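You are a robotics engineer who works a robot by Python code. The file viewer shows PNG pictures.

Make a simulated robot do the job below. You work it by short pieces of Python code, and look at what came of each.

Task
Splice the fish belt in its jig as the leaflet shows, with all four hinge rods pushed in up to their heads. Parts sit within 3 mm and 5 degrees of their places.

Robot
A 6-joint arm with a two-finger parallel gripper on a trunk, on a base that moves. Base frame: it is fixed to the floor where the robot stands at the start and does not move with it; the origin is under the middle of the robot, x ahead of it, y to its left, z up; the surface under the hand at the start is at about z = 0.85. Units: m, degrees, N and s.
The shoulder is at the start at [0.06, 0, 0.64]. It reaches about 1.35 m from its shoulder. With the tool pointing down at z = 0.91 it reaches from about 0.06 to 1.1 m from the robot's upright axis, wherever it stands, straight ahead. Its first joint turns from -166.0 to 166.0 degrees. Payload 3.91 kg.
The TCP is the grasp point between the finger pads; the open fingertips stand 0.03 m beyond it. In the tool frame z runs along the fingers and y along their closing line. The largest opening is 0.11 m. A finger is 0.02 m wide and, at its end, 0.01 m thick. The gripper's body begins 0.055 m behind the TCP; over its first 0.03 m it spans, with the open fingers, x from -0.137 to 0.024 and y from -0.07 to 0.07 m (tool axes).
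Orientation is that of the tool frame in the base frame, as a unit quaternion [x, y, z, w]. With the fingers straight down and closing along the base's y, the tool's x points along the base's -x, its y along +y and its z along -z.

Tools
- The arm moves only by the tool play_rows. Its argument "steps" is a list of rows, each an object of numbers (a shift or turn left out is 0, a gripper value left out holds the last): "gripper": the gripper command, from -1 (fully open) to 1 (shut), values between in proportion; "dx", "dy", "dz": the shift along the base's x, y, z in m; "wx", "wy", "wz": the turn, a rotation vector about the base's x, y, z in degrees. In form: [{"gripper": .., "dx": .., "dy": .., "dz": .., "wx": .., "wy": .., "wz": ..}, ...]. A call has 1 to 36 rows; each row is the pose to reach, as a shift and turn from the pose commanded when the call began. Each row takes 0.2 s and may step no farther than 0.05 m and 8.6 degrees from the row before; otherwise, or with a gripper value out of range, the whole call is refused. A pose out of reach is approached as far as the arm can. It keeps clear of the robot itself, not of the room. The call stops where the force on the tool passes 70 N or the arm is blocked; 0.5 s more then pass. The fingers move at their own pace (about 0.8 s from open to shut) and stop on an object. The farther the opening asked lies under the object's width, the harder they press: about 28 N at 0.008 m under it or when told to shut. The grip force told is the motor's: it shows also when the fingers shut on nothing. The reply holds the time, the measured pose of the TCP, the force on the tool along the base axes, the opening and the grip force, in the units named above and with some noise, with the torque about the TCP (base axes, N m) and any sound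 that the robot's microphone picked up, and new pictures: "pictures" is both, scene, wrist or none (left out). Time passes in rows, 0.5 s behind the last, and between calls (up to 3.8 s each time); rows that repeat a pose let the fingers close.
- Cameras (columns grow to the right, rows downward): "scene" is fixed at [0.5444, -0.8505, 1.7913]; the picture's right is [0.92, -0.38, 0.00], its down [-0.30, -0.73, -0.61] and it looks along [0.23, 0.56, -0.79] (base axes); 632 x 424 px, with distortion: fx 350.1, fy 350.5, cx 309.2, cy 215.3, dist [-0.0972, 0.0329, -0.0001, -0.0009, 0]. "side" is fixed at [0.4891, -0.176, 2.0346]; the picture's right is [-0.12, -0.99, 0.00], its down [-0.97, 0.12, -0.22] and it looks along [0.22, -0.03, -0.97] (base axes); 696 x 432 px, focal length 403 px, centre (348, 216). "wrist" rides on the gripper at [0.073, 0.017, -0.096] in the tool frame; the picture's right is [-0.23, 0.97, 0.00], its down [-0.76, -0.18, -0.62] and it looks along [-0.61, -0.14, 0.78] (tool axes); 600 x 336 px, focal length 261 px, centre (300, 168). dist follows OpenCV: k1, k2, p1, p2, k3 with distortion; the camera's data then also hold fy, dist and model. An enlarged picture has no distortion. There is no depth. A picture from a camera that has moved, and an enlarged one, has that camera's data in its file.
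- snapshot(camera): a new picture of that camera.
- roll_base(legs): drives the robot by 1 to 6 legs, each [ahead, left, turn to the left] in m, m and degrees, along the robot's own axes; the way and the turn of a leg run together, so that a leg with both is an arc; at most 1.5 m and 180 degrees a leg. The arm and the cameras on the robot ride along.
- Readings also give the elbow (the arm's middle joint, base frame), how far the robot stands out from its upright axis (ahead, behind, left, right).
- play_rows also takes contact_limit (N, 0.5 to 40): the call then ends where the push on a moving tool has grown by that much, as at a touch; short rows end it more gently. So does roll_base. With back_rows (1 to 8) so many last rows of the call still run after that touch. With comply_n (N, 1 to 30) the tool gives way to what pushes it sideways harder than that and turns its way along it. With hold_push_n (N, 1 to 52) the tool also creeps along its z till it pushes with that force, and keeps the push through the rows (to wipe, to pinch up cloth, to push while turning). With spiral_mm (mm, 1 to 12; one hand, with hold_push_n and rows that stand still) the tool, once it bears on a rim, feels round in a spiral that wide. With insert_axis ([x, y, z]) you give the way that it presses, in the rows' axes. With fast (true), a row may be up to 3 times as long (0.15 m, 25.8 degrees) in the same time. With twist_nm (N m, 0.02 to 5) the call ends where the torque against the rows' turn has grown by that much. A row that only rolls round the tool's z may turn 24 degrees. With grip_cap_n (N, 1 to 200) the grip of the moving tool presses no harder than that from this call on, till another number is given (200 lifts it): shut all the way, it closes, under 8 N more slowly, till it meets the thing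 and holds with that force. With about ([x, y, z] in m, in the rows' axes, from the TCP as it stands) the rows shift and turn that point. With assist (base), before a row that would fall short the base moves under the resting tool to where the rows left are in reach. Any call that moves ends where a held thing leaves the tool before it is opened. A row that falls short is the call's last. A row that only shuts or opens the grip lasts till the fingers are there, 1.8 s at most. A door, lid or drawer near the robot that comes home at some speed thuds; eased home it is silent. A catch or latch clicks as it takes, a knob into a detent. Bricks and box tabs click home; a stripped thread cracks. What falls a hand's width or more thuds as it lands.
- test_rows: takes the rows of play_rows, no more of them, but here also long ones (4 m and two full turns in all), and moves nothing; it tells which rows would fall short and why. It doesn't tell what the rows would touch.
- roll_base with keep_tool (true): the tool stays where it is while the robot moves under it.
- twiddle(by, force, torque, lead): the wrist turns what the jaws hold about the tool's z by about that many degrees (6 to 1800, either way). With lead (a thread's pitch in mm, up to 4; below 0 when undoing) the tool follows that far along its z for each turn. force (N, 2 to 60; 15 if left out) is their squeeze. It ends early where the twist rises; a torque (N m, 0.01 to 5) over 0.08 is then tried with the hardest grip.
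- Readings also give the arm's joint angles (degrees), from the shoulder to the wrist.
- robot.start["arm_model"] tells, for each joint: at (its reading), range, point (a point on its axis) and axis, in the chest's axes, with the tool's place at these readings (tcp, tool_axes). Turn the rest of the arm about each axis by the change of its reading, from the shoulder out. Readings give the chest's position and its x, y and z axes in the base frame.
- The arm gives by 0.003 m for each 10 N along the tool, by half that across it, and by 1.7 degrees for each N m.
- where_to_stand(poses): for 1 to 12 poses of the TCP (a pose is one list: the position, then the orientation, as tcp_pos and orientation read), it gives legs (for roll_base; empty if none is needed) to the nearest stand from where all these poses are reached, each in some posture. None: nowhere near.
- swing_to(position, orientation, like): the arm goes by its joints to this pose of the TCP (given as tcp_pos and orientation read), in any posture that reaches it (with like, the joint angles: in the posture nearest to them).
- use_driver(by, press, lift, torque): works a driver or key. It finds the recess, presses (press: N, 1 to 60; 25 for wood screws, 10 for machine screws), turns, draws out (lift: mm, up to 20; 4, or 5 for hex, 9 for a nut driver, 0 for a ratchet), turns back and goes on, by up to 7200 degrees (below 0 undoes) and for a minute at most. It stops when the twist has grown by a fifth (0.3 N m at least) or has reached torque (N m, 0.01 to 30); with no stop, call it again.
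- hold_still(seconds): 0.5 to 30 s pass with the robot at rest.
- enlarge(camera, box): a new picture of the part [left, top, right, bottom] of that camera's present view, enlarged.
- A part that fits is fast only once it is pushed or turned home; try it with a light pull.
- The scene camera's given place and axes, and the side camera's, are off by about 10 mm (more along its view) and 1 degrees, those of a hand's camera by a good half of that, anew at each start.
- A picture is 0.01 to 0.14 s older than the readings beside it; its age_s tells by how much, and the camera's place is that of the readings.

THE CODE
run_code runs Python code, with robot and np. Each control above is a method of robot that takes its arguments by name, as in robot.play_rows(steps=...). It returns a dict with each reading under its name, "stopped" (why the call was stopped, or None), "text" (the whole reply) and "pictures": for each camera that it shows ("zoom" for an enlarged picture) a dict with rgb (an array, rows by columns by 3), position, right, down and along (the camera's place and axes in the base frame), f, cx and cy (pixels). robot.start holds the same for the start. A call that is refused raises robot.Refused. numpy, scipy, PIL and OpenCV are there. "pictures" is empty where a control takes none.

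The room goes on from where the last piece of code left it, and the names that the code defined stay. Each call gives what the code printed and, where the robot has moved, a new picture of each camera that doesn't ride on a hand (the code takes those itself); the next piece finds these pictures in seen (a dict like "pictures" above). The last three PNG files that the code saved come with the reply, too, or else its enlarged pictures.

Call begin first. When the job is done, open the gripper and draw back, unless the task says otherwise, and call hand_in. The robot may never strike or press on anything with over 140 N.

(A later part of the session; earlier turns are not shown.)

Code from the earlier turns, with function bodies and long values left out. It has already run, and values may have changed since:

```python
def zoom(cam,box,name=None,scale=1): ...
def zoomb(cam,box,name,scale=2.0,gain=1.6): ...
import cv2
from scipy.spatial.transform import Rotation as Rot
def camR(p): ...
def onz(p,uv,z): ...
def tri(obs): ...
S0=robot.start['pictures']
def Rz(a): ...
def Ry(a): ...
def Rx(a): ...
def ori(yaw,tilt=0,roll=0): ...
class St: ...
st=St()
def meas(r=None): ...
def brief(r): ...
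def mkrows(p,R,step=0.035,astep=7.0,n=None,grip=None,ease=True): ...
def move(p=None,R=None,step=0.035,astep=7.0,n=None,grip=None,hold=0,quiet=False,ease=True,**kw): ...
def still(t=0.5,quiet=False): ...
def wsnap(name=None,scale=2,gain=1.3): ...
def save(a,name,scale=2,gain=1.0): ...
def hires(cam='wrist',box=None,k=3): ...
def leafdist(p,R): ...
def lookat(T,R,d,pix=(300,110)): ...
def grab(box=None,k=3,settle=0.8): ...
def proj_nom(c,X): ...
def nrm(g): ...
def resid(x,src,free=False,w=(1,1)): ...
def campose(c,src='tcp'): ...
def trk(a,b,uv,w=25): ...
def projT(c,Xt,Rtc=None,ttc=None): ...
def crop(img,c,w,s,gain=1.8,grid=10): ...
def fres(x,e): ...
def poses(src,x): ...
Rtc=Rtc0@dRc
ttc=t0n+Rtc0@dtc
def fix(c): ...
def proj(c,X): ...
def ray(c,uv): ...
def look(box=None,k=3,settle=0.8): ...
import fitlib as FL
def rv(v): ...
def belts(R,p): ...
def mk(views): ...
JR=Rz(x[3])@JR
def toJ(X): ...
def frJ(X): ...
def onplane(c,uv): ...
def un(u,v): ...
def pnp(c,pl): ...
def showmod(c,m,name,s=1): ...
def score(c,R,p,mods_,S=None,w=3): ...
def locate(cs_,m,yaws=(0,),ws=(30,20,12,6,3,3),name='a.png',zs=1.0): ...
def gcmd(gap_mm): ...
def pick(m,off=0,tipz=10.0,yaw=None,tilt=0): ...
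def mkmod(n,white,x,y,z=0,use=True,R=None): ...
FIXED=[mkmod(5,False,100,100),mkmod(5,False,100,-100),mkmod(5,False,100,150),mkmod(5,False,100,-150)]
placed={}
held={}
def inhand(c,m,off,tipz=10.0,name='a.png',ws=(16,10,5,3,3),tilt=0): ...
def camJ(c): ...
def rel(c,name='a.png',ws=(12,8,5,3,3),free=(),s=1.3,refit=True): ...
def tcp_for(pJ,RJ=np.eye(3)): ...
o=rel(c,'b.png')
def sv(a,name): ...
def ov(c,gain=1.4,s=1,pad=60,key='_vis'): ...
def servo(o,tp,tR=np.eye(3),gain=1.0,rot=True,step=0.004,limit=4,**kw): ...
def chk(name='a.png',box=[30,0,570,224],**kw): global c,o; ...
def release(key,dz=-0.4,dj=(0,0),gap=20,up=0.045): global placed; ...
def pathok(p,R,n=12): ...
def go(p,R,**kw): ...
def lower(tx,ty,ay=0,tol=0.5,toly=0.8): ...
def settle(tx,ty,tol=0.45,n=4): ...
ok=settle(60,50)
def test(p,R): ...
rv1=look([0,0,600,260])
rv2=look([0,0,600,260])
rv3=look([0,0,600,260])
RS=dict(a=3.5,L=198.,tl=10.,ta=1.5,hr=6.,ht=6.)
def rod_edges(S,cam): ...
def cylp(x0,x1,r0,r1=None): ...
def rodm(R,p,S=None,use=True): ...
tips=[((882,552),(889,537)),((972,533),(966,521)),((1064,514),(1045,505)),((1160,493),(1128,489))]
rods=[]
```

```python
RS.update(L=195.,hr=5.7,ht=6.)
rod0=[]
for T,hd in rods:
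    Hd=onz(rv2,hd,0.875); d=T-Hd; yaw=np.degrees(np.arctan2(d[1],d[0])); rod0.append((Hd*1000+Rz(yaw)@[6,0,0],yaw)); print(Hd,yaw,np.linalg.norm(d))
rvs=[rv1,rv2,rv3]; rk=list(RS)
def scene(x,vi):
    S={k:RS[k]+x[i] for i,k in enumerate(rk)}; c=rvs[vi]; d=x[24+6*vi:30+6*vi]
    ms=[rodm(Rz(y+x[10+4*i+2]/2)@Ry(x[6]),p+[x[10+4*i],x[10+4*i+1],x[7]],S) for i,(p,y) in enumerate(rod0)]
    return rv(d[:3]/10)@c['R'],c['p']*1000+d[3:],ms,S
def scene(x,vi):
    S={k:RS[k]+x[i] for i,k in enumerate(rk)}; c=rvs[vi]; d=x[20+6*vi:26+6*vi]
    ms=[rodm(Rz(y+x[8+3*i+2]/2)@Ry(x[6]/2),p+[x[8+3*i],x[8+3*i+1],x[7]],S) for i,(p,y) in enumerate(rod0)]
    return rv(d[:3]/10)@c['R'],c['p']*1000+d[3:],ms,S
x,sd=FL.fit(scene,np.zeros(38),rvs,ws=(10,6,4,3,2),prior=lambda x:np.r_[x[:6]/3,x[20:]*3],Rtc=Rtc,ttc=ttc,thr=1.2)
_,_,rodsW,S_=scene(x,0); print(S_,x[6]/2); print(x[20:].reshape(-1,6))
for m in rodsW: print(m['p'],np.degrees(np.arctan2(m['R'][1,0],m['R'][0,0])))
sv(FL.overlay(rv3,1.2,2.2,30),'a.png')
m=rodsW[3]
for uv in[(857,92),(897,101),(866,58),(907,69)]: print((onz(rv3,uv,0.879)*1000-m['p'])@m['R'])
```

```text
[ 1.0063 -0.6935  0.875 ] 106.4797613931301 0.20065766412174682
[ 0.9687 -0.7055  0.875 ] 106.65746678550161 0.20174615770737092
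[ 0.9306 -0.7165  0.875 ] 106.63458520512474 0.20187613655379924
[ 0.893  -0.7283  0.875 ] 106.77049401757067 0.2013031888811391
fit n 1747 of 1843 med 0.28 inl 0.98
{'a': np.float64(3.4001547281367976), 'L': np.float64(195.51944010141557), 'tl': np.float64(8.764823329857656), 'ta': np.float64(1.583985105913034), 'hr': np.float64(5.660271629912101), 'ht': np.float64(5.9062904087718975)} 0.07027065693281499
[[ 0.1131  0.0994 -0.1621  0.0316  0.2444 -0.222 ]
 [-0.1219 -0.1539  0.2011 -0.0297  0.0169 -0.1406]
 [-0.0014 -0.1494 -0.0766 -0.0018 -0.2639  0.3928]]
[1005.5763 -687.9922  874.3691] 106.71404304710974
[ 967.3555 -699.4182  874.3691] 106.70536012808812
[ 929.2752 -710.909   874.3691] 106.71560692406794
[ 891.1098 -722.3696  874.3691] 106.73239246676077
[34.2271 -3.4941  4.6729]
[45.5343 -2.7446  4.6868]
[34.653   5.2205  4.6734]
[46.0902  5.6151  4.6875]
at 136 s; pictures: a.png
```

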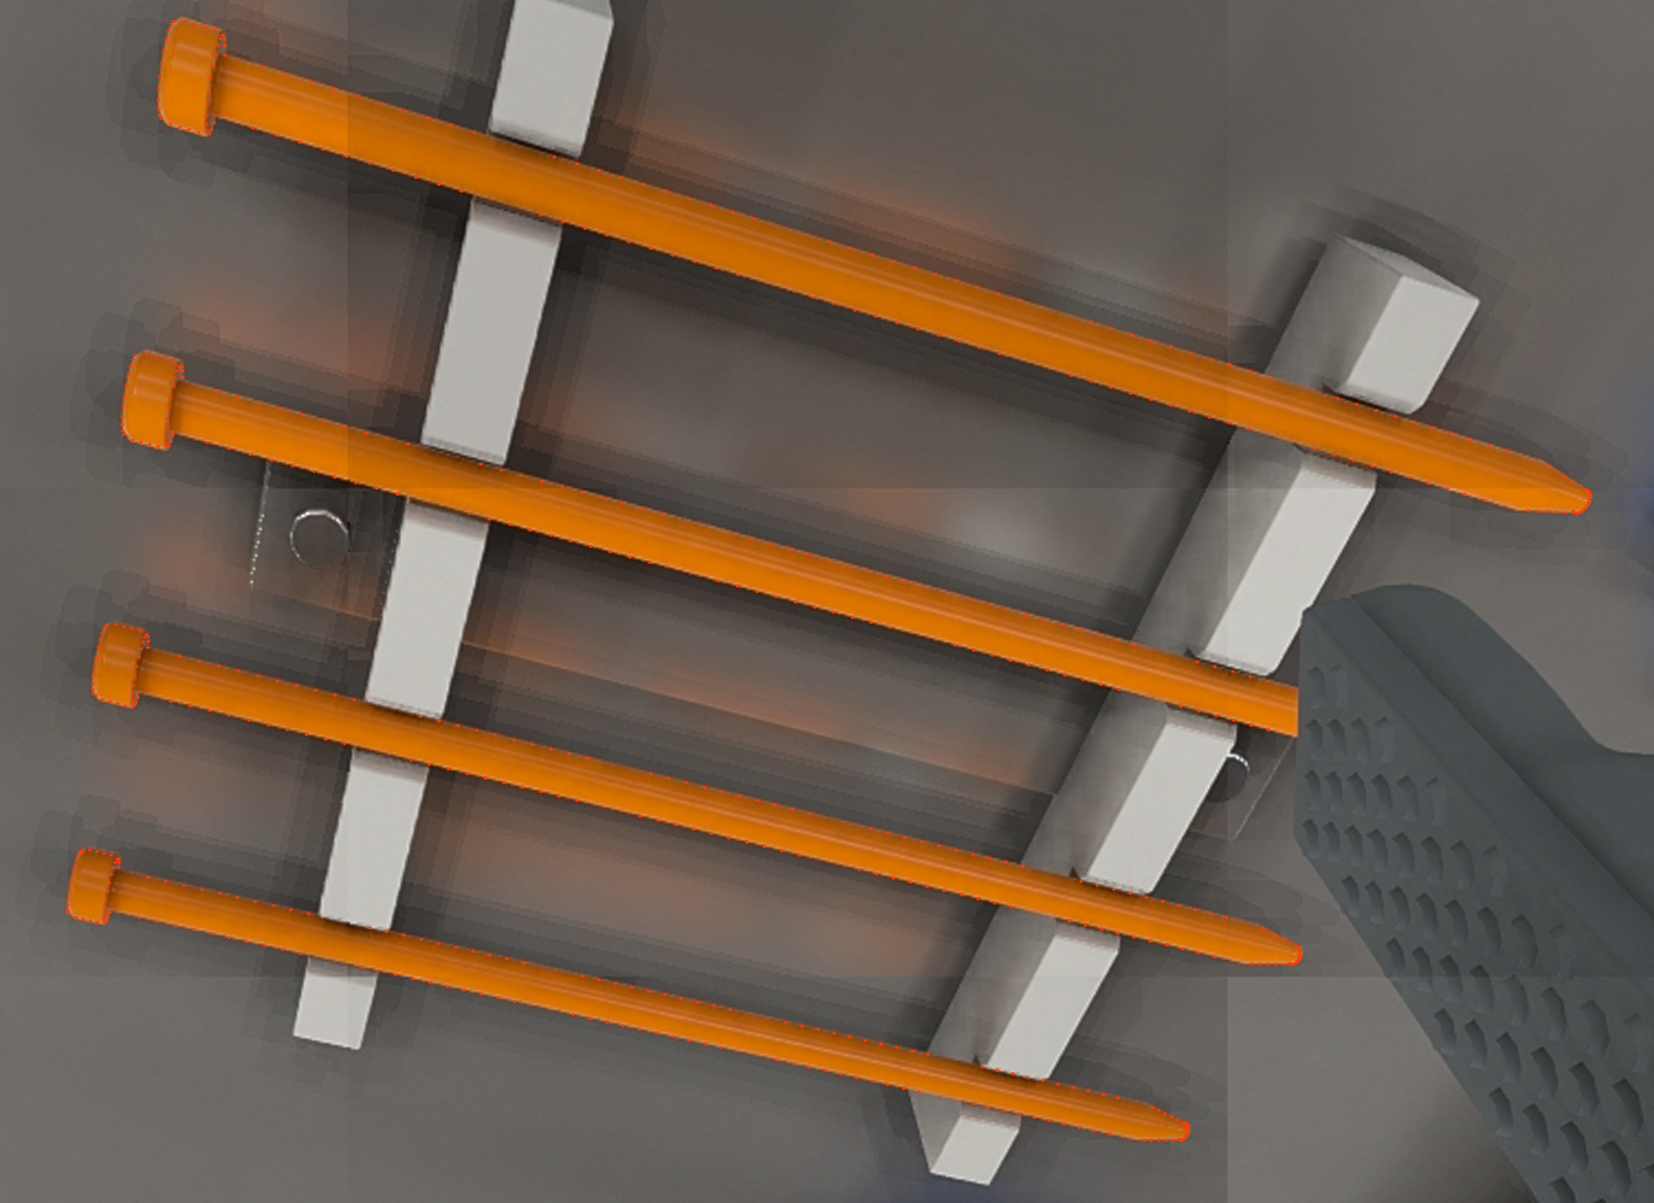

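```python
RS.update({k:float(v) for k,v in S_.items()})
TILT=25; GZ=21.; GX=65.
def rodpose(m):
    yaw=np.degrees(np.arctan2(m['R'][1,0],m['R'][0,0])); R=ori(yaw,TILT)
    g=(m['p']+Rz(yaw)@[GX,0,0])/1000; return g-R[:,2]*GZ/1000,R
def rackfit(c,idx,name='a.png'):
    def scene(x,vi):
        return rv(x[3:]/10)@c['R'],c['p']*1000+x[:3],[rodm(rodsW[i]['R'],rodsW[i]['p']) for i in idx],RS
    x,sd=FL.fit(scene,np.zeros(6),[c],ws=(10,6,3,3),prior=lambda x:x*1.5,Rtc=Rtc,ttc=ttc,thr=1.2)
    Rc,pc,_,_=scene(x,0); RT=Rc@Rtc.T; pT=pc/1000-RT@ttc; print('corr',x.round(2))
    if name: sv(FL.overlay(c,1.2,1.3,30),name)
    return pT,RT
p,R=rodpose(rodsW[3]); print(p,test(p,R))
go(p+[0,0,0.07],R,grip=gcmd(24))
move(p+[0,0,0.025],R,step=0.015,contact_limit=6)
c=look([30,0,570,224]); pT,RT=rackfit(c,[0,1,2,3]); print((pT-p)*1000,Rot.from_matrix(RT@R.T).as_rotvec(degrees=True),st.last['joint angles'])
```

```text
[ 0.875  -0.6686  0.8934] every row is in reach
t=139.2 p=[ 0.8745 -0.6685  0.9635] err_mm=[-0.5  0.1  0.1] erot=[ 0.12 -0.06  0.16] F=[-0.9, -0.6, -0.5] T=[0.0, 0.0, -0.01] gap=0.0238 gf=0.1
t=141.7 p=[ 0.8752 -0.6674  0.9195] err_mm=[0.2 1.2 1.1] erot=[ 0.05 -0.15  0.15] F=[0.4, -0.8, -0.4] T=[-0.02, -0.02, 0.02] gap=0.0238 gf=0.2
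fit n 360 of 384 med 0.33 inl 0.92
corr [ 0.27  0.35  0.28 -1.41 -0.58  0.18]
[-0.0923  1.0295 25.7249] [-0.0659 -0.1886  0.2191] [31.1, 14.7, 0.0, 89.9, 16.7, 93.9, -139.4]
at 142 s; pictures: scene, side, a.png
```

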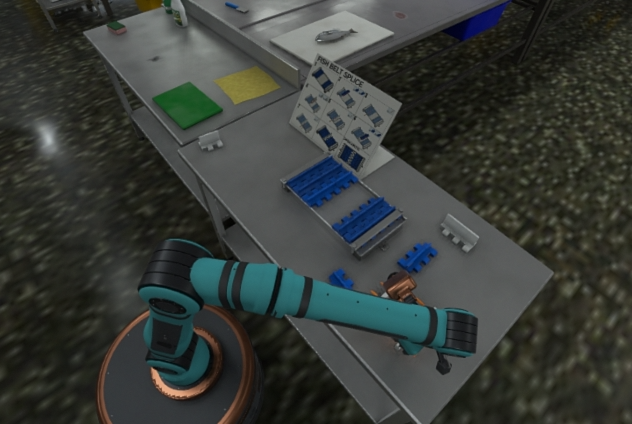

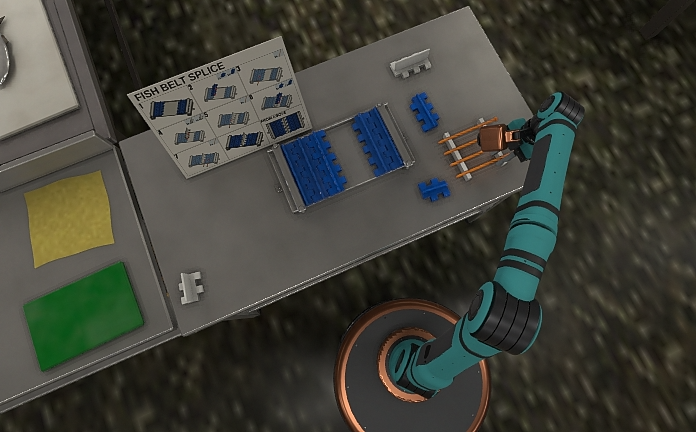

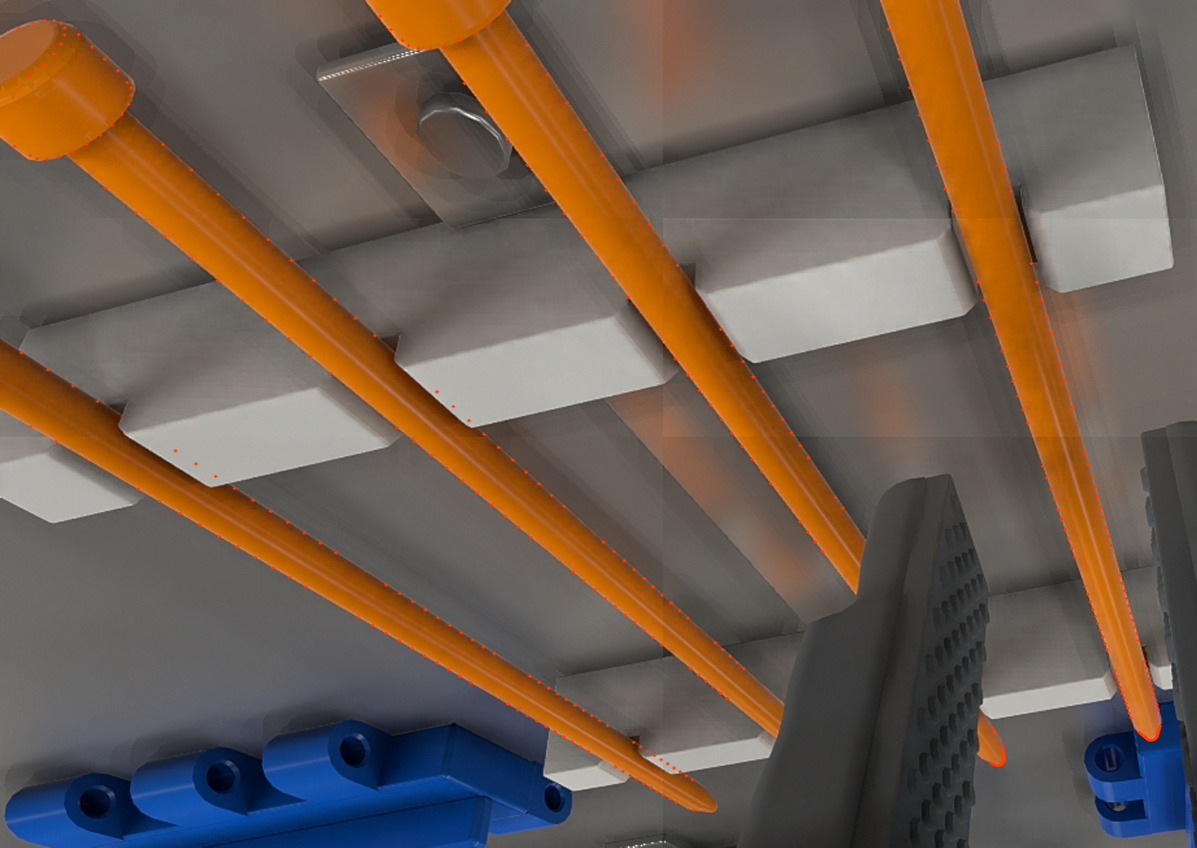

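```python
def rodinhand(c,name='a.png'):
    h0=dict(held)
    def scene(x,vi):
        # x: axial, lateral, height at grip, yaw, pitch
        g=h0['p']+h0['R']@[GX,0,0]+h0['R']@x[:3]; R=h0['R']@Rz(x[3])@Ry(x[4])
        return Rtc,ttc*1000,[rodm(R,g-R@[GX,0,0])],RS
    x,sd=FL.fit(scene,np.zeros(5),[c],ws=(14,8,4,3),prior=lambda x:x*np.array([2,0.5,4,1,12]),Rtc=Rtc,ttc=ttc,thr=1.2)
    held.clear(); held.update(scene(x,0)[2][0]); print('rod corr',x.round(2),'tip in tool',(held['p']+held['R']@[RS['L'],0,0]).round(2),'grip',(held['p']+held['R']@[GX,0,0]).round(2))
    if name: sv(FL.overlay(c,1.2,1.3,100),name)
def griprod(i,idx,pT,RT):
    global c
    p,R=rodpose(rodsW[i])
    r=move(st.p+(p-pT),R@RT.T@st.R,step=0.008,contact_limit=5,hold=1); assert not r['stopped']
    move(grip=1,hold=3)
    c=look([30,0,570,224]); pT,RT=rackfit(c,idx,'a.png'); print((pT-p)*1000,Rot.from_matrix(RT@R.T).as_rotvec(degrees=True))
    held.clear(); held.update(rodm(RT.T@rodsW[i]['R'],RT.T@(rodsW[i]['p']-pT*1000)))
    r=move(st.p+[0,0,0.012],step=0.004,contact_limit=10); assert not r['stopped']
    move(st.p+[0,0,0.05],step=0.02)
    c=look([130,0,470,224]); rodinhand(c,'b.png')
griprod(3,[0,1,2,3],pT,RT)
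```

```text
t=144.6 p=[ 0.8748 -0.6694  0.8927] err_mm=[-0.2  0.3  0. ] erot=[-0.01 -0.34  0.37] F=[-0.1, -0.3, -0.3] T=[0.01, 0.0, -0.01] gap=0.0238 gf=0.0
t=145.7 p=[ 0.8752 -0.6689  0.8924] err_mm=[ 0.2  0.8 -0.3] erot=[ 0.27 -0.1   0.24] F=[-0.3, 0.0, 0.1] T=[0.05, 0.04, 0.0] gap=0.0056 gf=28.0 mF=[-0.17, -0.08, 0.3]
fit n 249 of 303 med 0.34 inl 0.91
corr [ 0.42  0.17  1.61 -1.68  0.96  1.79]
[0.0302 0.1005 0.4958] [0.126  0.1839 0.1972]
t=148.1 p=[ 0.8741 -0.6687  0.9055] err_mm=[-0.9  1.   0.8] erot=[ 0.27 -0.1   0.24] F=[0.1, 0.3, -0.4] T=[0.02, -0.01, 0.03] gap=0.0056 gf=27.9
t=149.3 p=[ 0.8753 -0.6679  0.9543] err_mm=[ 0.3  1.8 -0.4] erot=[ 0.27 -0.1   0.24] F=[0.9, 0.7, -0.2] T=[-0.01, 0.02, -0.01] gap=0.0056 gf=28.0
fit n 45 of 60 med 0.36 inl 0.8
rod corr [0.33 0.01 0.13 0.25 0.01] tip in tool [-118.01    0.12   77.19] grip [ 0.04 -0.01 21.5 ]
at 150 s; pictures: scene, side, a.png, b.png
```

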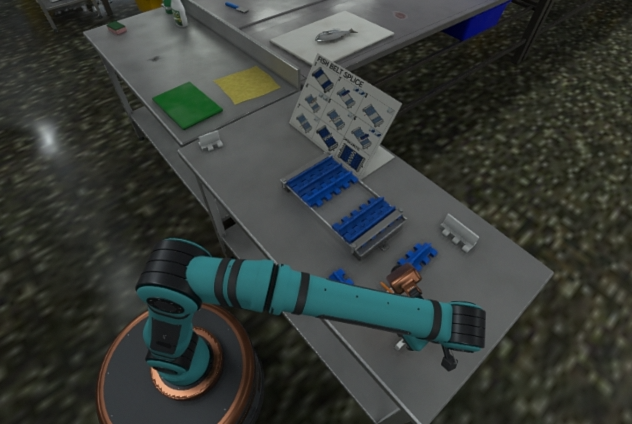

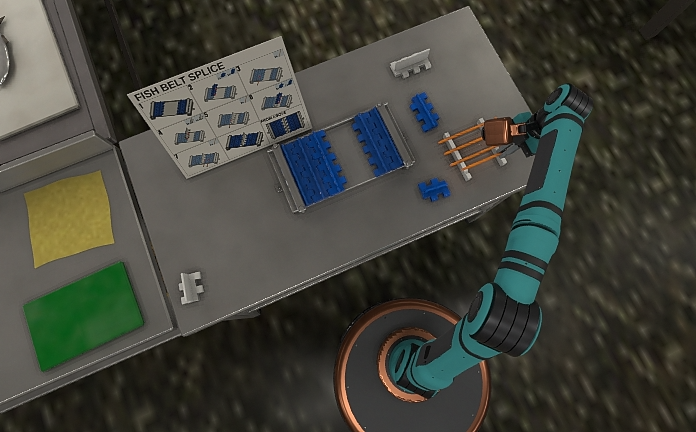

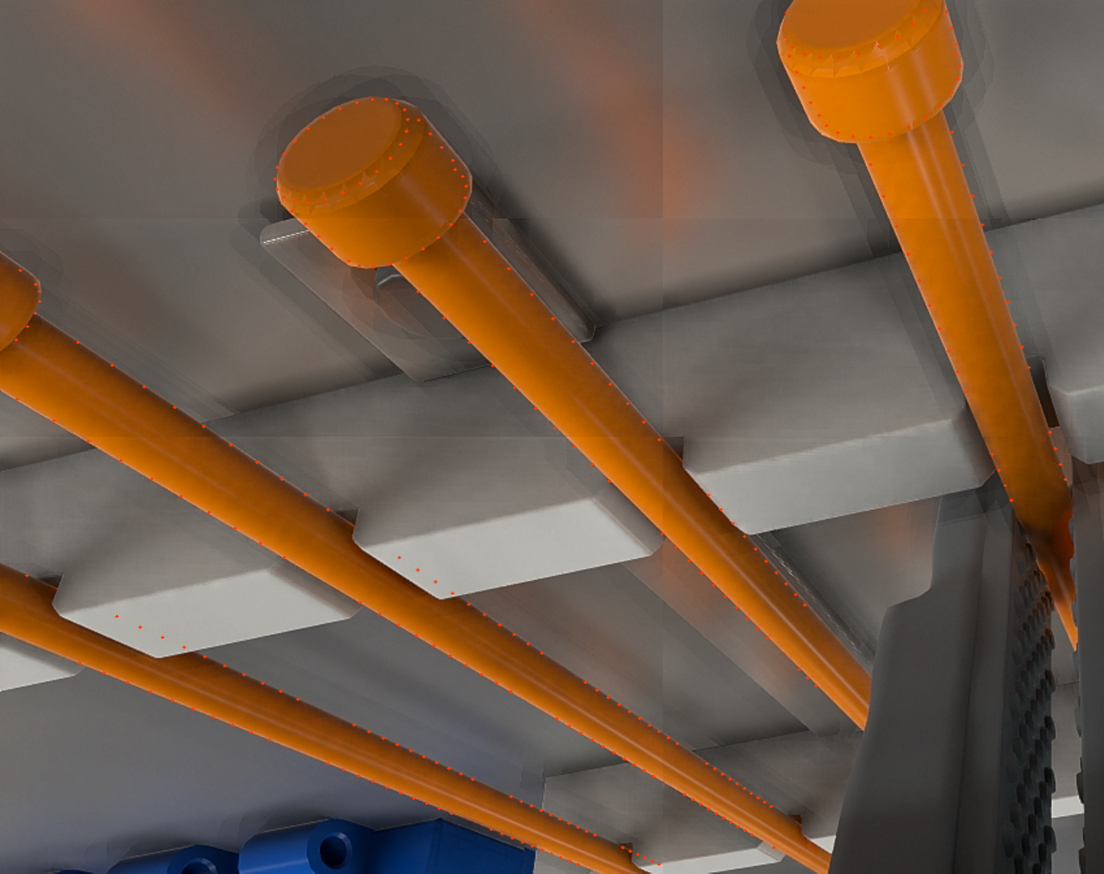

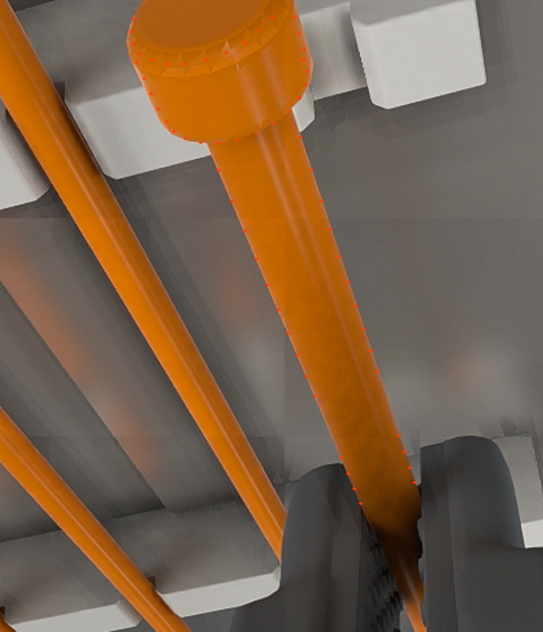

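```python
p,R=tcp_for([-RS['L']-15,75,80]); print(p,test(p,R))
move(st.p+[0,0,0.04],quiet=True)
go(p,R)
p,R=tcp_for([-RS['L']-12,75,0]); go(p,R,step=0.02,contact_limit=5)
def relrod(name='a.png',free=(),box=[30,56,570,280]):
    global c,o
    c=look(box); h=dict(held); held.clear()
    try: o=rel(c,name,free=free)
    finally: held.update(h)
    if held:
        o['R']=o['RT']@held['R']; o['p']=o['pT']+o['RT']@held['p']; o['tip']=o['p']+o['R']@[RS['L'],0,0]; o['g']=o['p']+o['R']@[GX,0,0]
        d=o['R'][:,0]; print('tip',o['tip'].round(2),'grip',o['g'].round(2),'yaw',np.degrees(d[1]).round(2),'pitch up',np.degrees(d[2]).round(2))
    print('F',(JR.T@st.last['mean force']).round(2),st.last['joint angles'])
relrod()
cscene=pnp(S0['scene'],[]) if False else None
zoomb('scene',[240,175,330,235],'b.png',1.8,1.4)
```

```text
[ 0.6663 -0.1994  0.9966] every row is in reach
t=156.0 p=[ 0.6655 -0.2001  0.9973] err_mm=[-0.8 -0.7  0.7] erot=[-0.17 -0.02  0.35] F=[-0.3, 1.1, -0.3] T=[-0.01, -0.02, -0.01] gap=0.0056 gf=27.9
t=159.8 p=[ 0.6699 -0.1976  0.9172] err_mm=[0.8 1.  0.6] erot=[-0.17 -0.02  0.35] F=[-0.5, -0.5, -0.3] T=[0.0, 0.02, -0.02] gap=0.0056 gf=28.0
fit n 92 of 95 med 0.3 inl 0.89
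cam corr [-0.29  0.18 -0.22 -0.05  0.43 -0.28] hand corr [0. 0. 0. 0. 0. 0.]
tip [-11.39  76.48  -0.25] grip [-141.9    75.76   -0.03] yaw 0.31 pitch up -0.1
F [ 0.31  0.   -0.22] [-24.4, -22.6, 0.0, 128.1, -4.3, 49.6, 9.9]
at 161 s; pictures: scene, side, a.png, b.png
```

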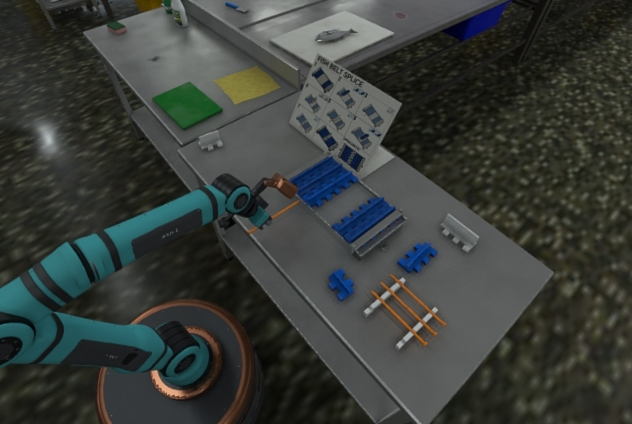

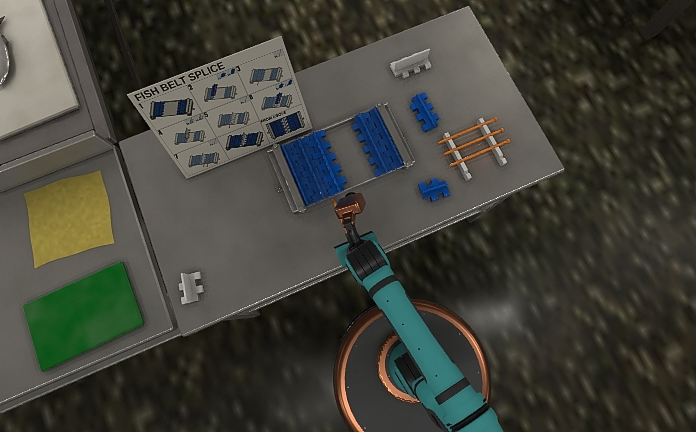

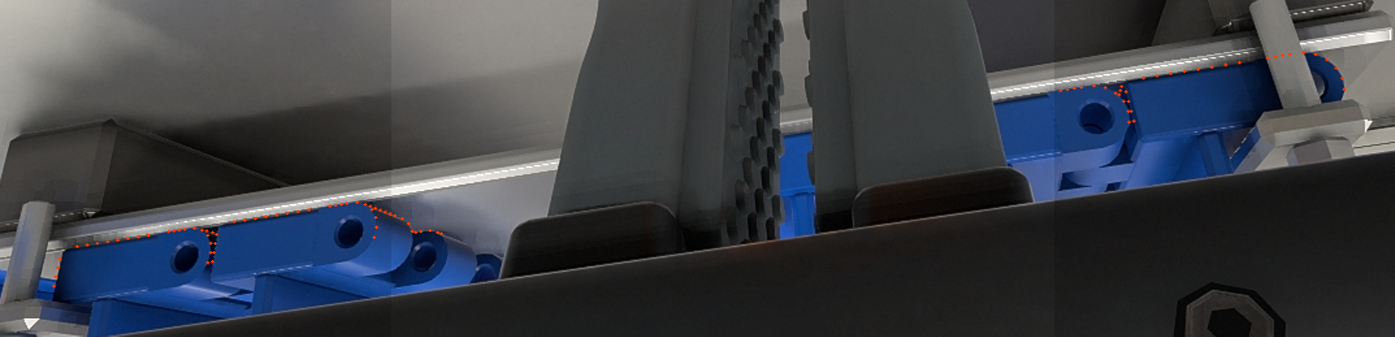

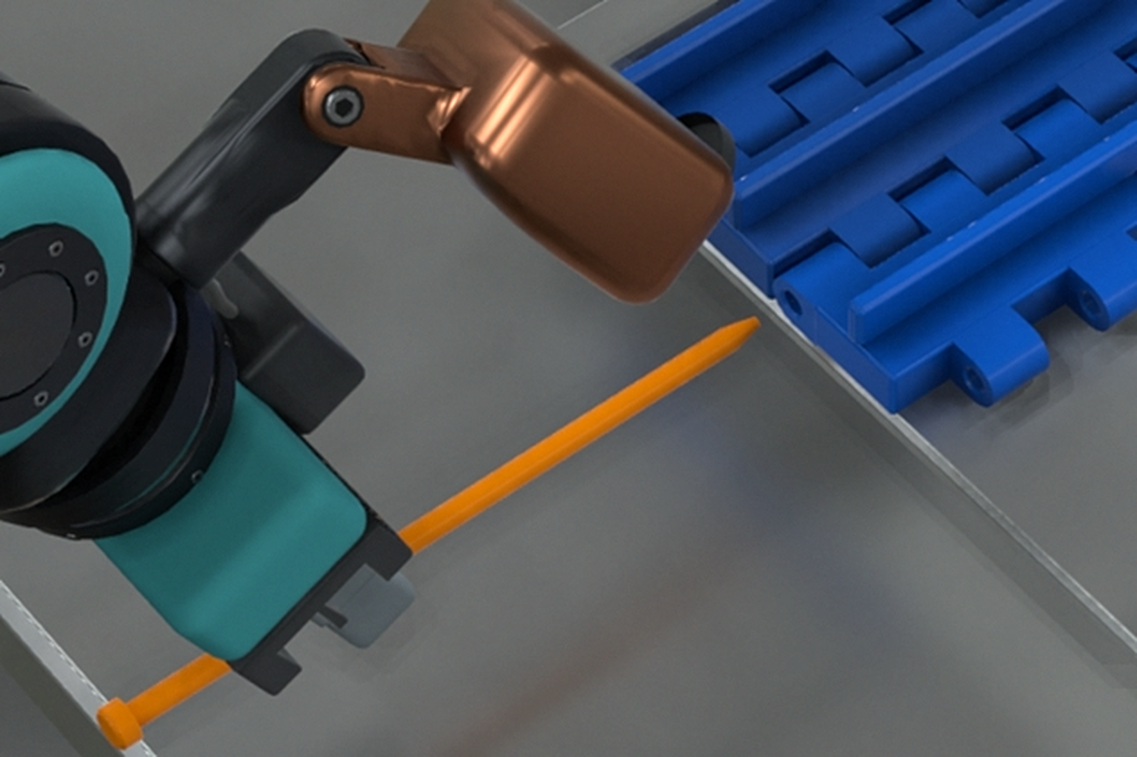

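```python
sc_={'R':camR(S0['scene']),'p':np.array(S0['scene']['position'])}
def szoom(box):
    z=dict(zoom('scene',box)); z['cx']-=0.5; z['cy']-=0.5; z['R']=sc_['R']; z['p']=sc_['p']; z['cam']='scene'; return z
z1=szoom([240,175,330,235])
o_,d_=ray(z1,(793/1.8,298/1.8)); d2=frJ([0.4,75,0])-o_; d2/=np.linalg.norm(d2)
sc_['R']=Rot.from_rotvec(np.cross(d_,d2)).as_matrix()@sc_['R']; print(np.degrees(np.cross(d_,d2)))
z2=szoom([290,150,395,220]); z3=szoom([315,190,420,260])
for z in(z2,z3): z['R']=sc_['R']
Rc0,pc0=camJ(z2)
def scene(x,vi): 
    R=rv(x[:3])@Rc0; piv=np.array([100,0,0.]); return R,piv+rv(x[:3])@(pc0-piv)+x[3:],FIXED+list(placed.values()),FL.SH
x,sd=FL.fit(scene,np.zeros(6),[z2,z3],ws=(10,6,4,3,2),prior=lambda x:x*np.array([1,1,1,.05,.05,.05]),thr=0.25); print(x,sd)
R_,p_,_,_=scene(x,0); sc_['R']=JR@R_; sc_['p']=frJ(p_); print(sc_['p'])
sv(FL.overlay(z2,1.5,2,30),'a.png')
```

```text
[-0.4691  0.0209 -0.1256]
fit n 1844 of 1898 med 0.29 inl 0.98
[-0.1274 -0.1677 -0.4719  3.432   3.8869 -4.8598] [0.0384 0.0442 0.0246 0.1972 0.1748 0.3006]
[ 0.5381 -0.8414  1.7859]
at 161 s; pictures: a.png
```

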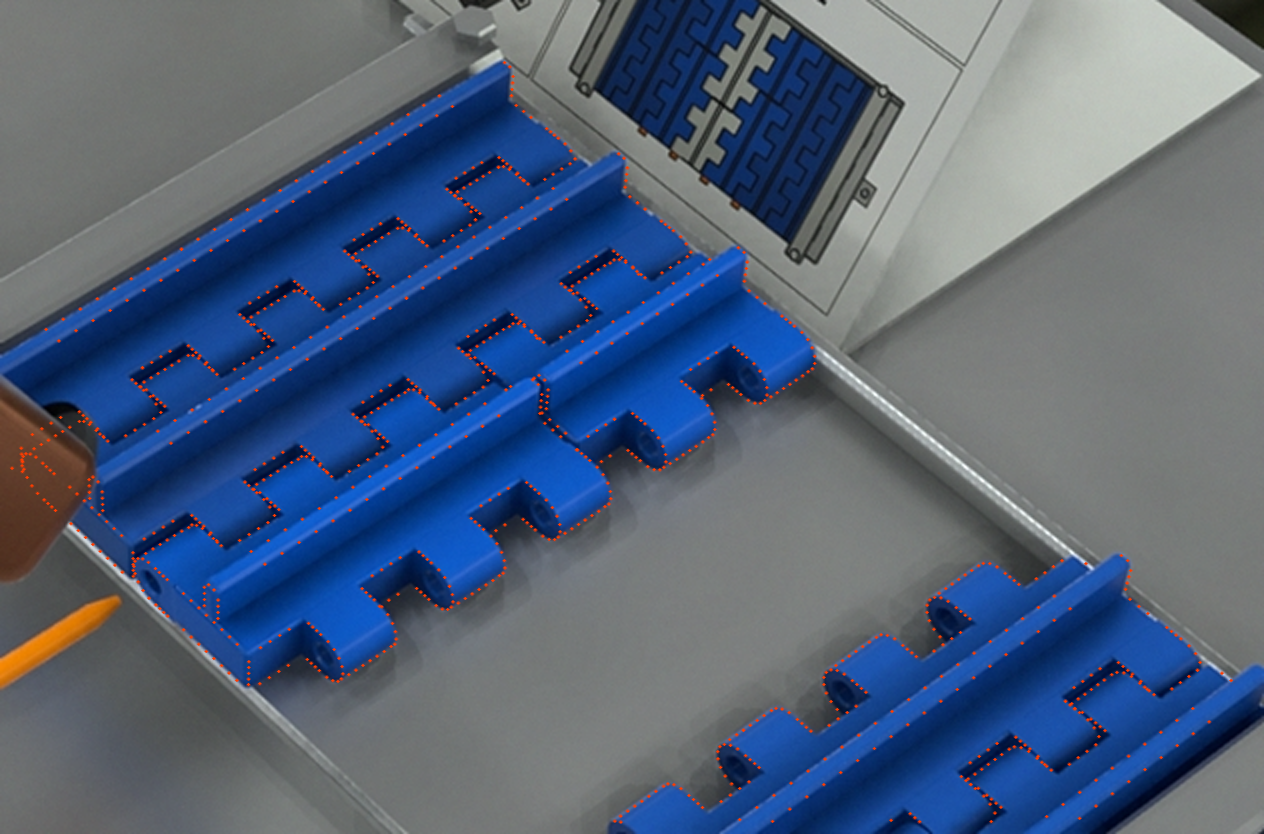

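```python
from scipy.ndimage import map_coordinates
def sbox(XJ,w=105,h=70):
    c_=dict(S0['scene']); Y=(frJ(XJ)-sc_['p'])@sc_['R']
    uv=cv2.projectPoints(Y.reshape(1,3),np.zeros(3),np.zeros(3),np.array([[350.1,0,309.2],[0,350.5,215.3],[0,0,1]]),c_['dist'])[0].ravel()
    return [float(uv[0]-w/2),float(uv[1]-h/2),float(uv[0]+w/2),float(uv[1]+h/2)]
def rodscene(p,d,name='b.png',ctr=None):
    z=szoom(sbox(ctr if ctr is not None else [(p[0]+20)/2,p[1],0]))
    a=z['rgb'].astype(np.float32); om=(a[...,0]-a[...,2]); good=(a[...,0]>2.2*a[...,2]+20)&(a[...,1]>0.4*a[...,0])
    out=[]
    for s in np.arange(4,RS['L']-10,3.):
        X=p+d*s
        if X[0]>-4: break
        uv=proj(z,frJ(X)); t=proj(z,frJ(X+d))-uv; t/=np.linalg.norm(t); n=np.array([-t[1],t[0]])
        k=(proj(z,frJ(X+[0,0,1]))-uv)@n; ky=(proj(z,frJ(X+[0,1,0]))-uv)@n
        tt=np.arange(-16,16.01,0.25); q=uv+tt[:,None]*n
        v=map_coordinates(om,[q[:,1],q[:,0]],order=1); v=v-np.median(np.r_[v[:8],v[-8:]]) 
        if v.max()<70: continue
        m_=v>0.45*v.max(); w=m_.sum()*0.25; we=2*RS['a']*np.hypot(k,ky)
        if abs(w-we)>0.17*we or m_[0] or m_[-1]: continue
        out.append((X[0],tt[m_].mean()/k))
    out=np.array(out)
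    if len(out)>3:
        f=np.polyfit(out[:,0],out[:,1],1); print('scene: n',len(out),'x range',out[[0,-1],0].round(0),'dz(eq) at ends',np.polyval(f,out[[0,-1],0]).round(2),'rms',np.std(out[:,1]-np.polyval(f,out[:,0])).round(2),'1mm y =',round(ky/k,2),'mm z')
    else: print('scene: rod not seen'); f=None
    if name: save(z['rgb'],name,1.8,1.4)
    return f
f=rodscene(o['p'],o['R'][:,0],None)
```

```text
scene: n 42 x range [-203.  -23.] dz(eq) at ends [0.84 0.15] rms 0.15 1mm y = 1.54 mm z
at 161 s; pictures: 566_zoom.png
```

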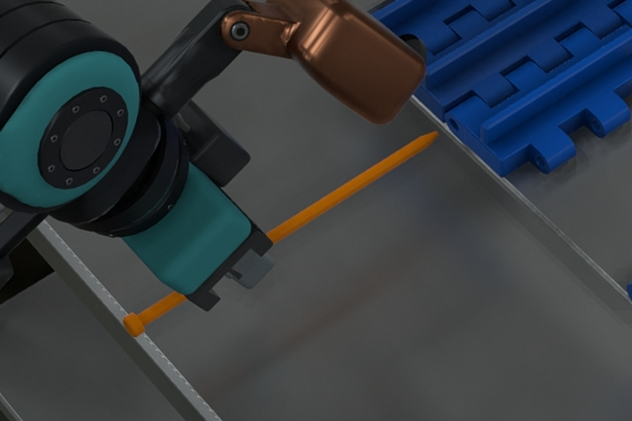

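```python
def rservo(tipx,ty,tz=0.0,gain=1.0,step=0.008,limit=6,rot=True,**kw):
    d=o['R'][:,0]; w=np.cross(d,[1,0,0])*gain*(1 if rot else 0); dR=Rot.from_rotvec(w).as_matrix()
    e=np.array([tipx-(RS['L']-GX),ty,tz])-o['g']; e[1:]*=gain
    pT=o['g']+e+dR@(o['pT']-o['g'])
    return move(st.p+JR@(pT-o['pT'])/1000,JR@dR@JR.T@st.R,step=step,contact_limit=limit,**kw)
rservo(-3,74.9); relrod(None); f=rodscene(o['p'],o['R'][:,0])
```

```text
t=161.7 p=[ 0.6776 -0.1963  0.9153] err_mm=[ 0.2  0.6 -1.3] erot=[-0.22  0.32  0.08] F=[0.3, -0.2, 1.1] T=[0.0, 0.01, 0.02] gap=0.0056 gf=27.8
fit n 102 of 107 med 0.37 inl 0.88
cam corr [ 0.09  0.43  0.27 -0.08  0.25 -0.11] hand corr [0. 0. 0. 0. 0. 0.]
tip [-3.3  74.47 -0.97] grip [-133.82   74.96   -0.59] yaw -0.21 pitch up -0.17
F [ 0.15  0.15 -0.18] [-24.2, -21.7, 0.0, 127.5, -4.5, 49.4, 10.3]
scene: n 42 x range [-195.  -15.] dz(eq) at ends [0.7  0.12] rms 0.12 1mm y = 1.53 mm z
at 162 s; pictures: scene, side, b.png
```

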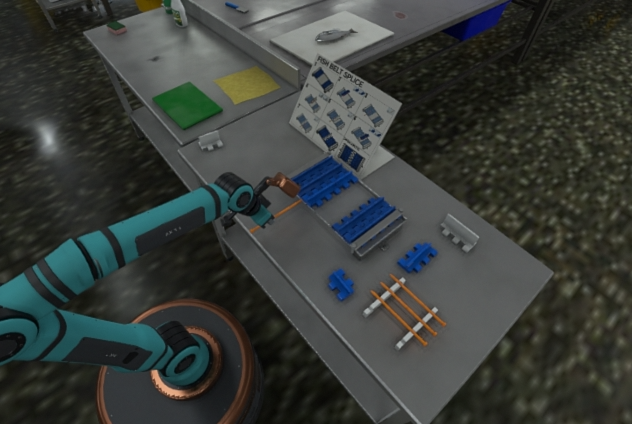

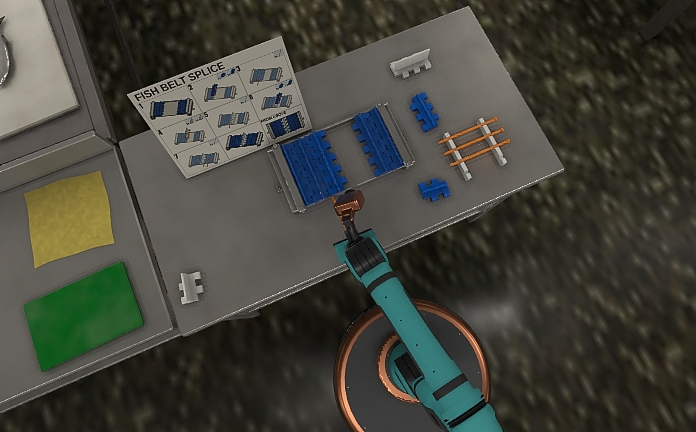

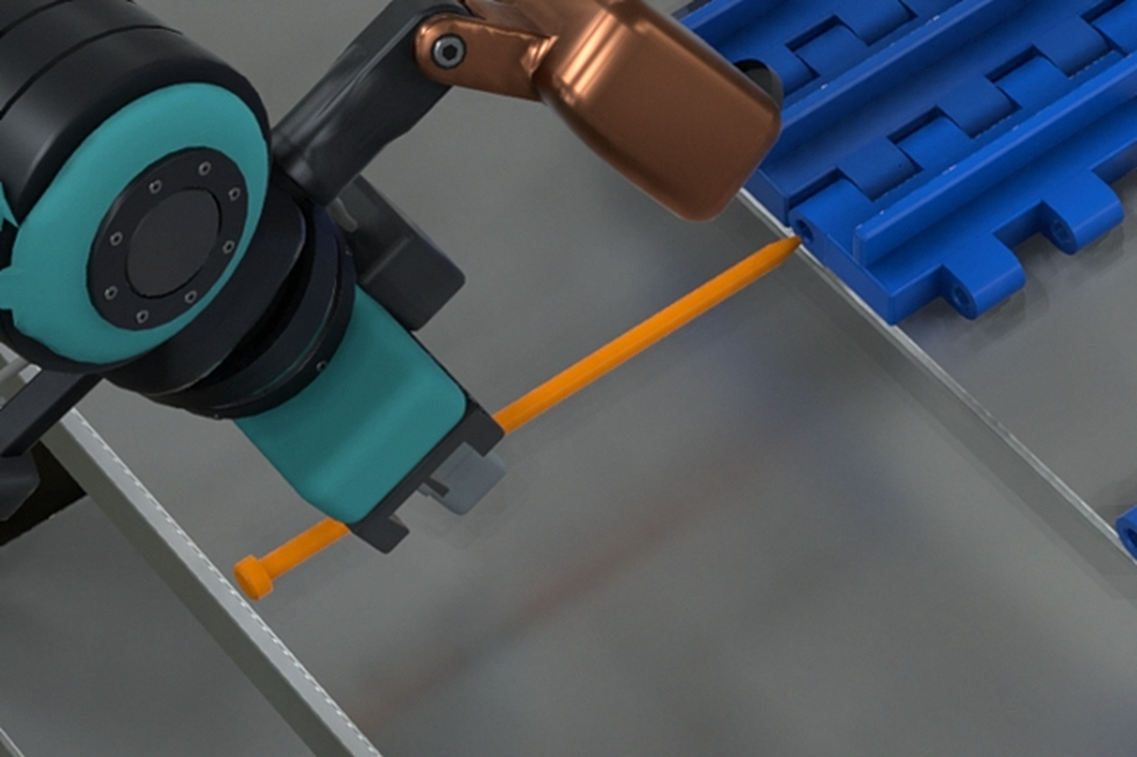

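```python
rservo(35,74.9,gain=0.7,step=0.004); relrod('a.png',free=['r1l']); f=rodscene(o['p'],o['R'][:,0])
```

```text
t=165.4 p=[ 0.714  -0.1846  0.9168] err_mm=[-0.   1.4 -0.2] erot=[-0.23  0.32 -0.08] F=[0.5, -0.3, -0.1] T=[0.0, 0.01, -0.03] gap=0.0056 gf=27.4
fit n 237 of 245 med 0.47 inl 0.88
cam corr [ 0.75 -0.02 -0.21 -0.26  0.27 -0.48] hand corr [0. 0. 0. 0. 0. 0.]
r1l [59.96 49.86 -0.02] [ 0.    0.   -0.17]
tip [35.14 74.74 -0.53] grip [-95.38  75.38  -0.02] yaw -0.28 pitch up -0.22
F [ 0.01 -0.01 -0.01] [-23.5, -17.7, 0.0, 124.6, -4.2, 48.2, 9.5]
scene: n 32 x range [-156.   -6.] dz(eq) at ends [0.3  0.61] rms 0.11 1mm y = 1.53 mm z
at 166 s; pictures: scene, side, a.png, b.png
```

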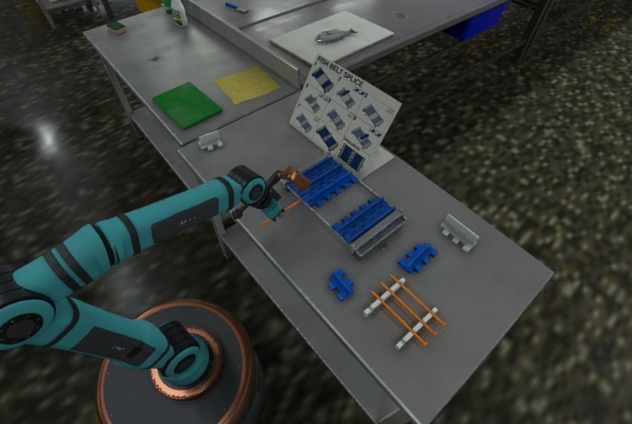

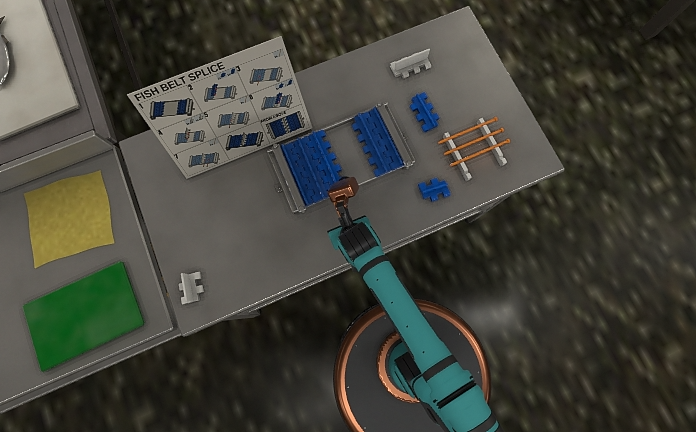

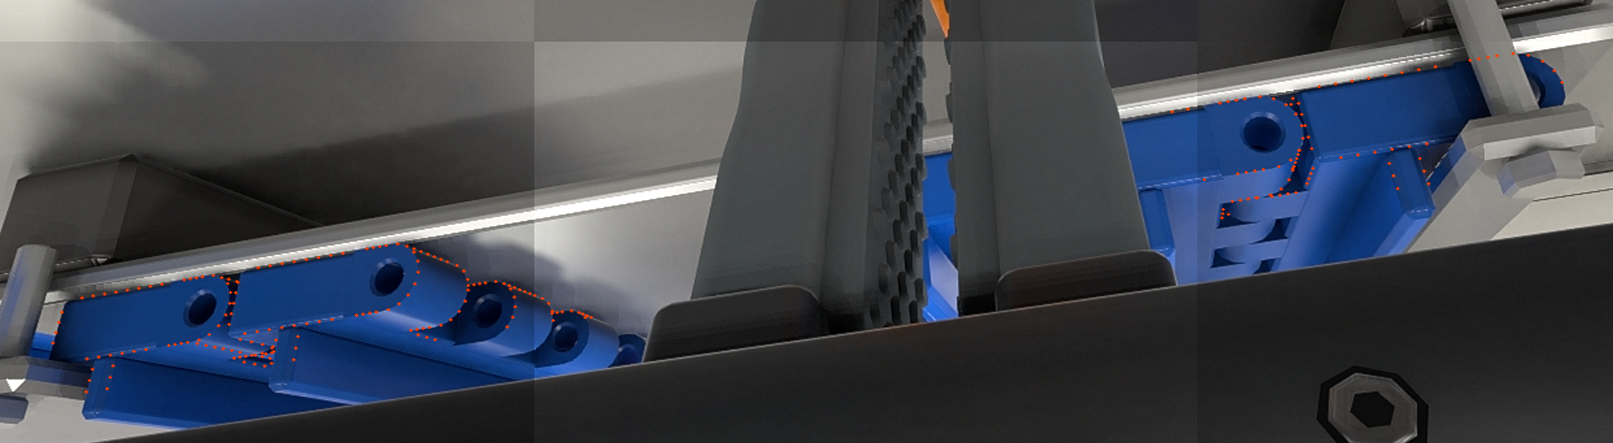

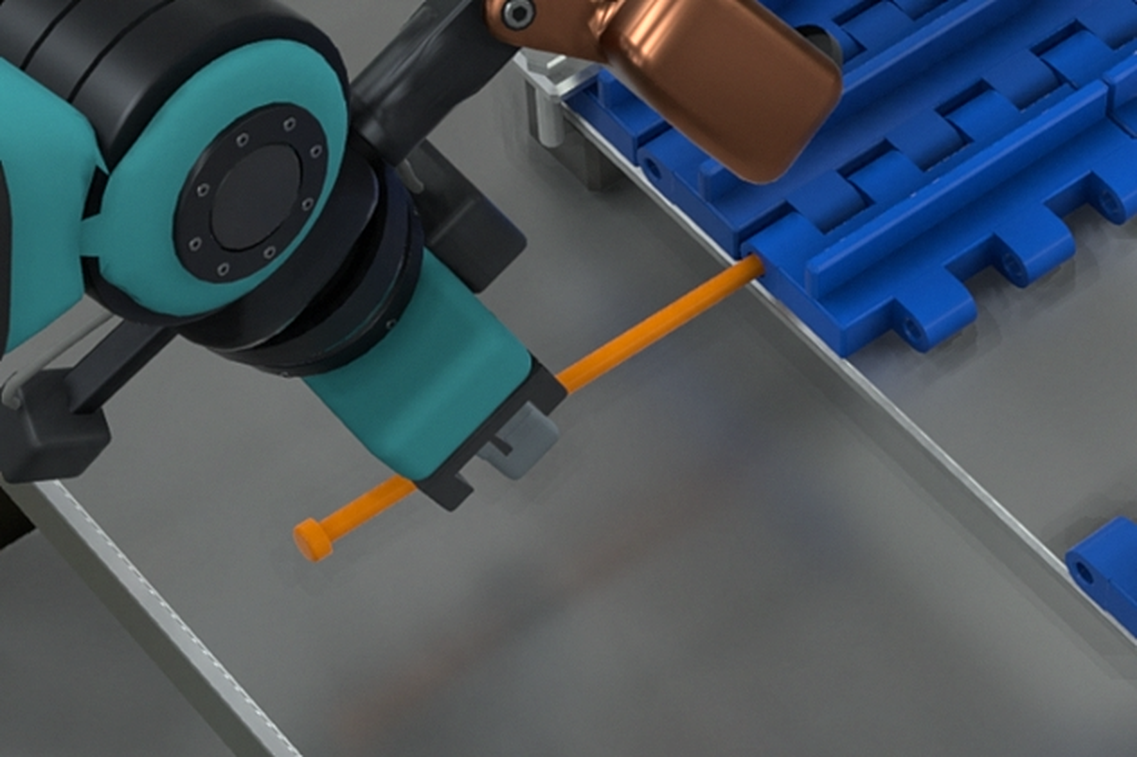

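```python
r=rservo(72,74.9,gain=0.6,step=0.005); relrod(None)
if not r['stopped']:
    r=rservo(108,74.9,gain=0.6,step=0.005); relrod('a.png'); f=rodscene(o['p'],o['R'][:,0])
```

```text
t=168.7 p=[ 0.7497 -0.1747  0.9162] err_mm=[ 0.3  1.1 -0.8] erot=[0.01 0.13 0.27] F=[0.6, 0.4, -0.5] T=[-0.09, 0.11, 0.01] gap=0.0056 gf=27.9
fit n 306 of 324 med 0.43 inl 0.85
cam corr [-0.37  0.98  0.09 -0.79  0.41 -0.49] hand corr [0. 0. 0. 0. 0. 0.]
tip [71.7  75.51  0.36] grip [-58.82  74.95  -0.07] yaw 0.24 pitch up 0.19
F [ 0.14 -0.48 -0.92] [-22.8, -14.2, 0.0, 121.9, -3.5, 46.8, 8.0]
t=171.8 p=[ 0.7848 -0.1628  0.9177] err_mm=[0.6 2.6 0.7] erot=[-0.03 -0.1   0.28] F=[0.7, -0.5, 0.4] T=[0.03, -0.02, -0.01] gap=0.0056 gf=27.6
fit n 371 of 394 med 0.42 inl 0.83
cam corr [-0.56 -0.36 -0.78  0.06  0.86  0.56] hand corr [0. 0. 0. 0. 0. 0.]
tip [108.16  75.83   0.22] grip [-22.36  75.38  -0.27] yaw 0.2 pitch up 0.22
F [ 0.39 -0.37 -0.1 ] [-22.4, -10.6, 0.0, 118.9, -3.5, 46.2, 7.7]
scene: n 11 x range [-83. -53.] dz(eq) at ends [0.9  0.58] rms 0.06 1mm y = 1.54 mm z
at 173 s; pictures: scene, side, a.png, b.png
```

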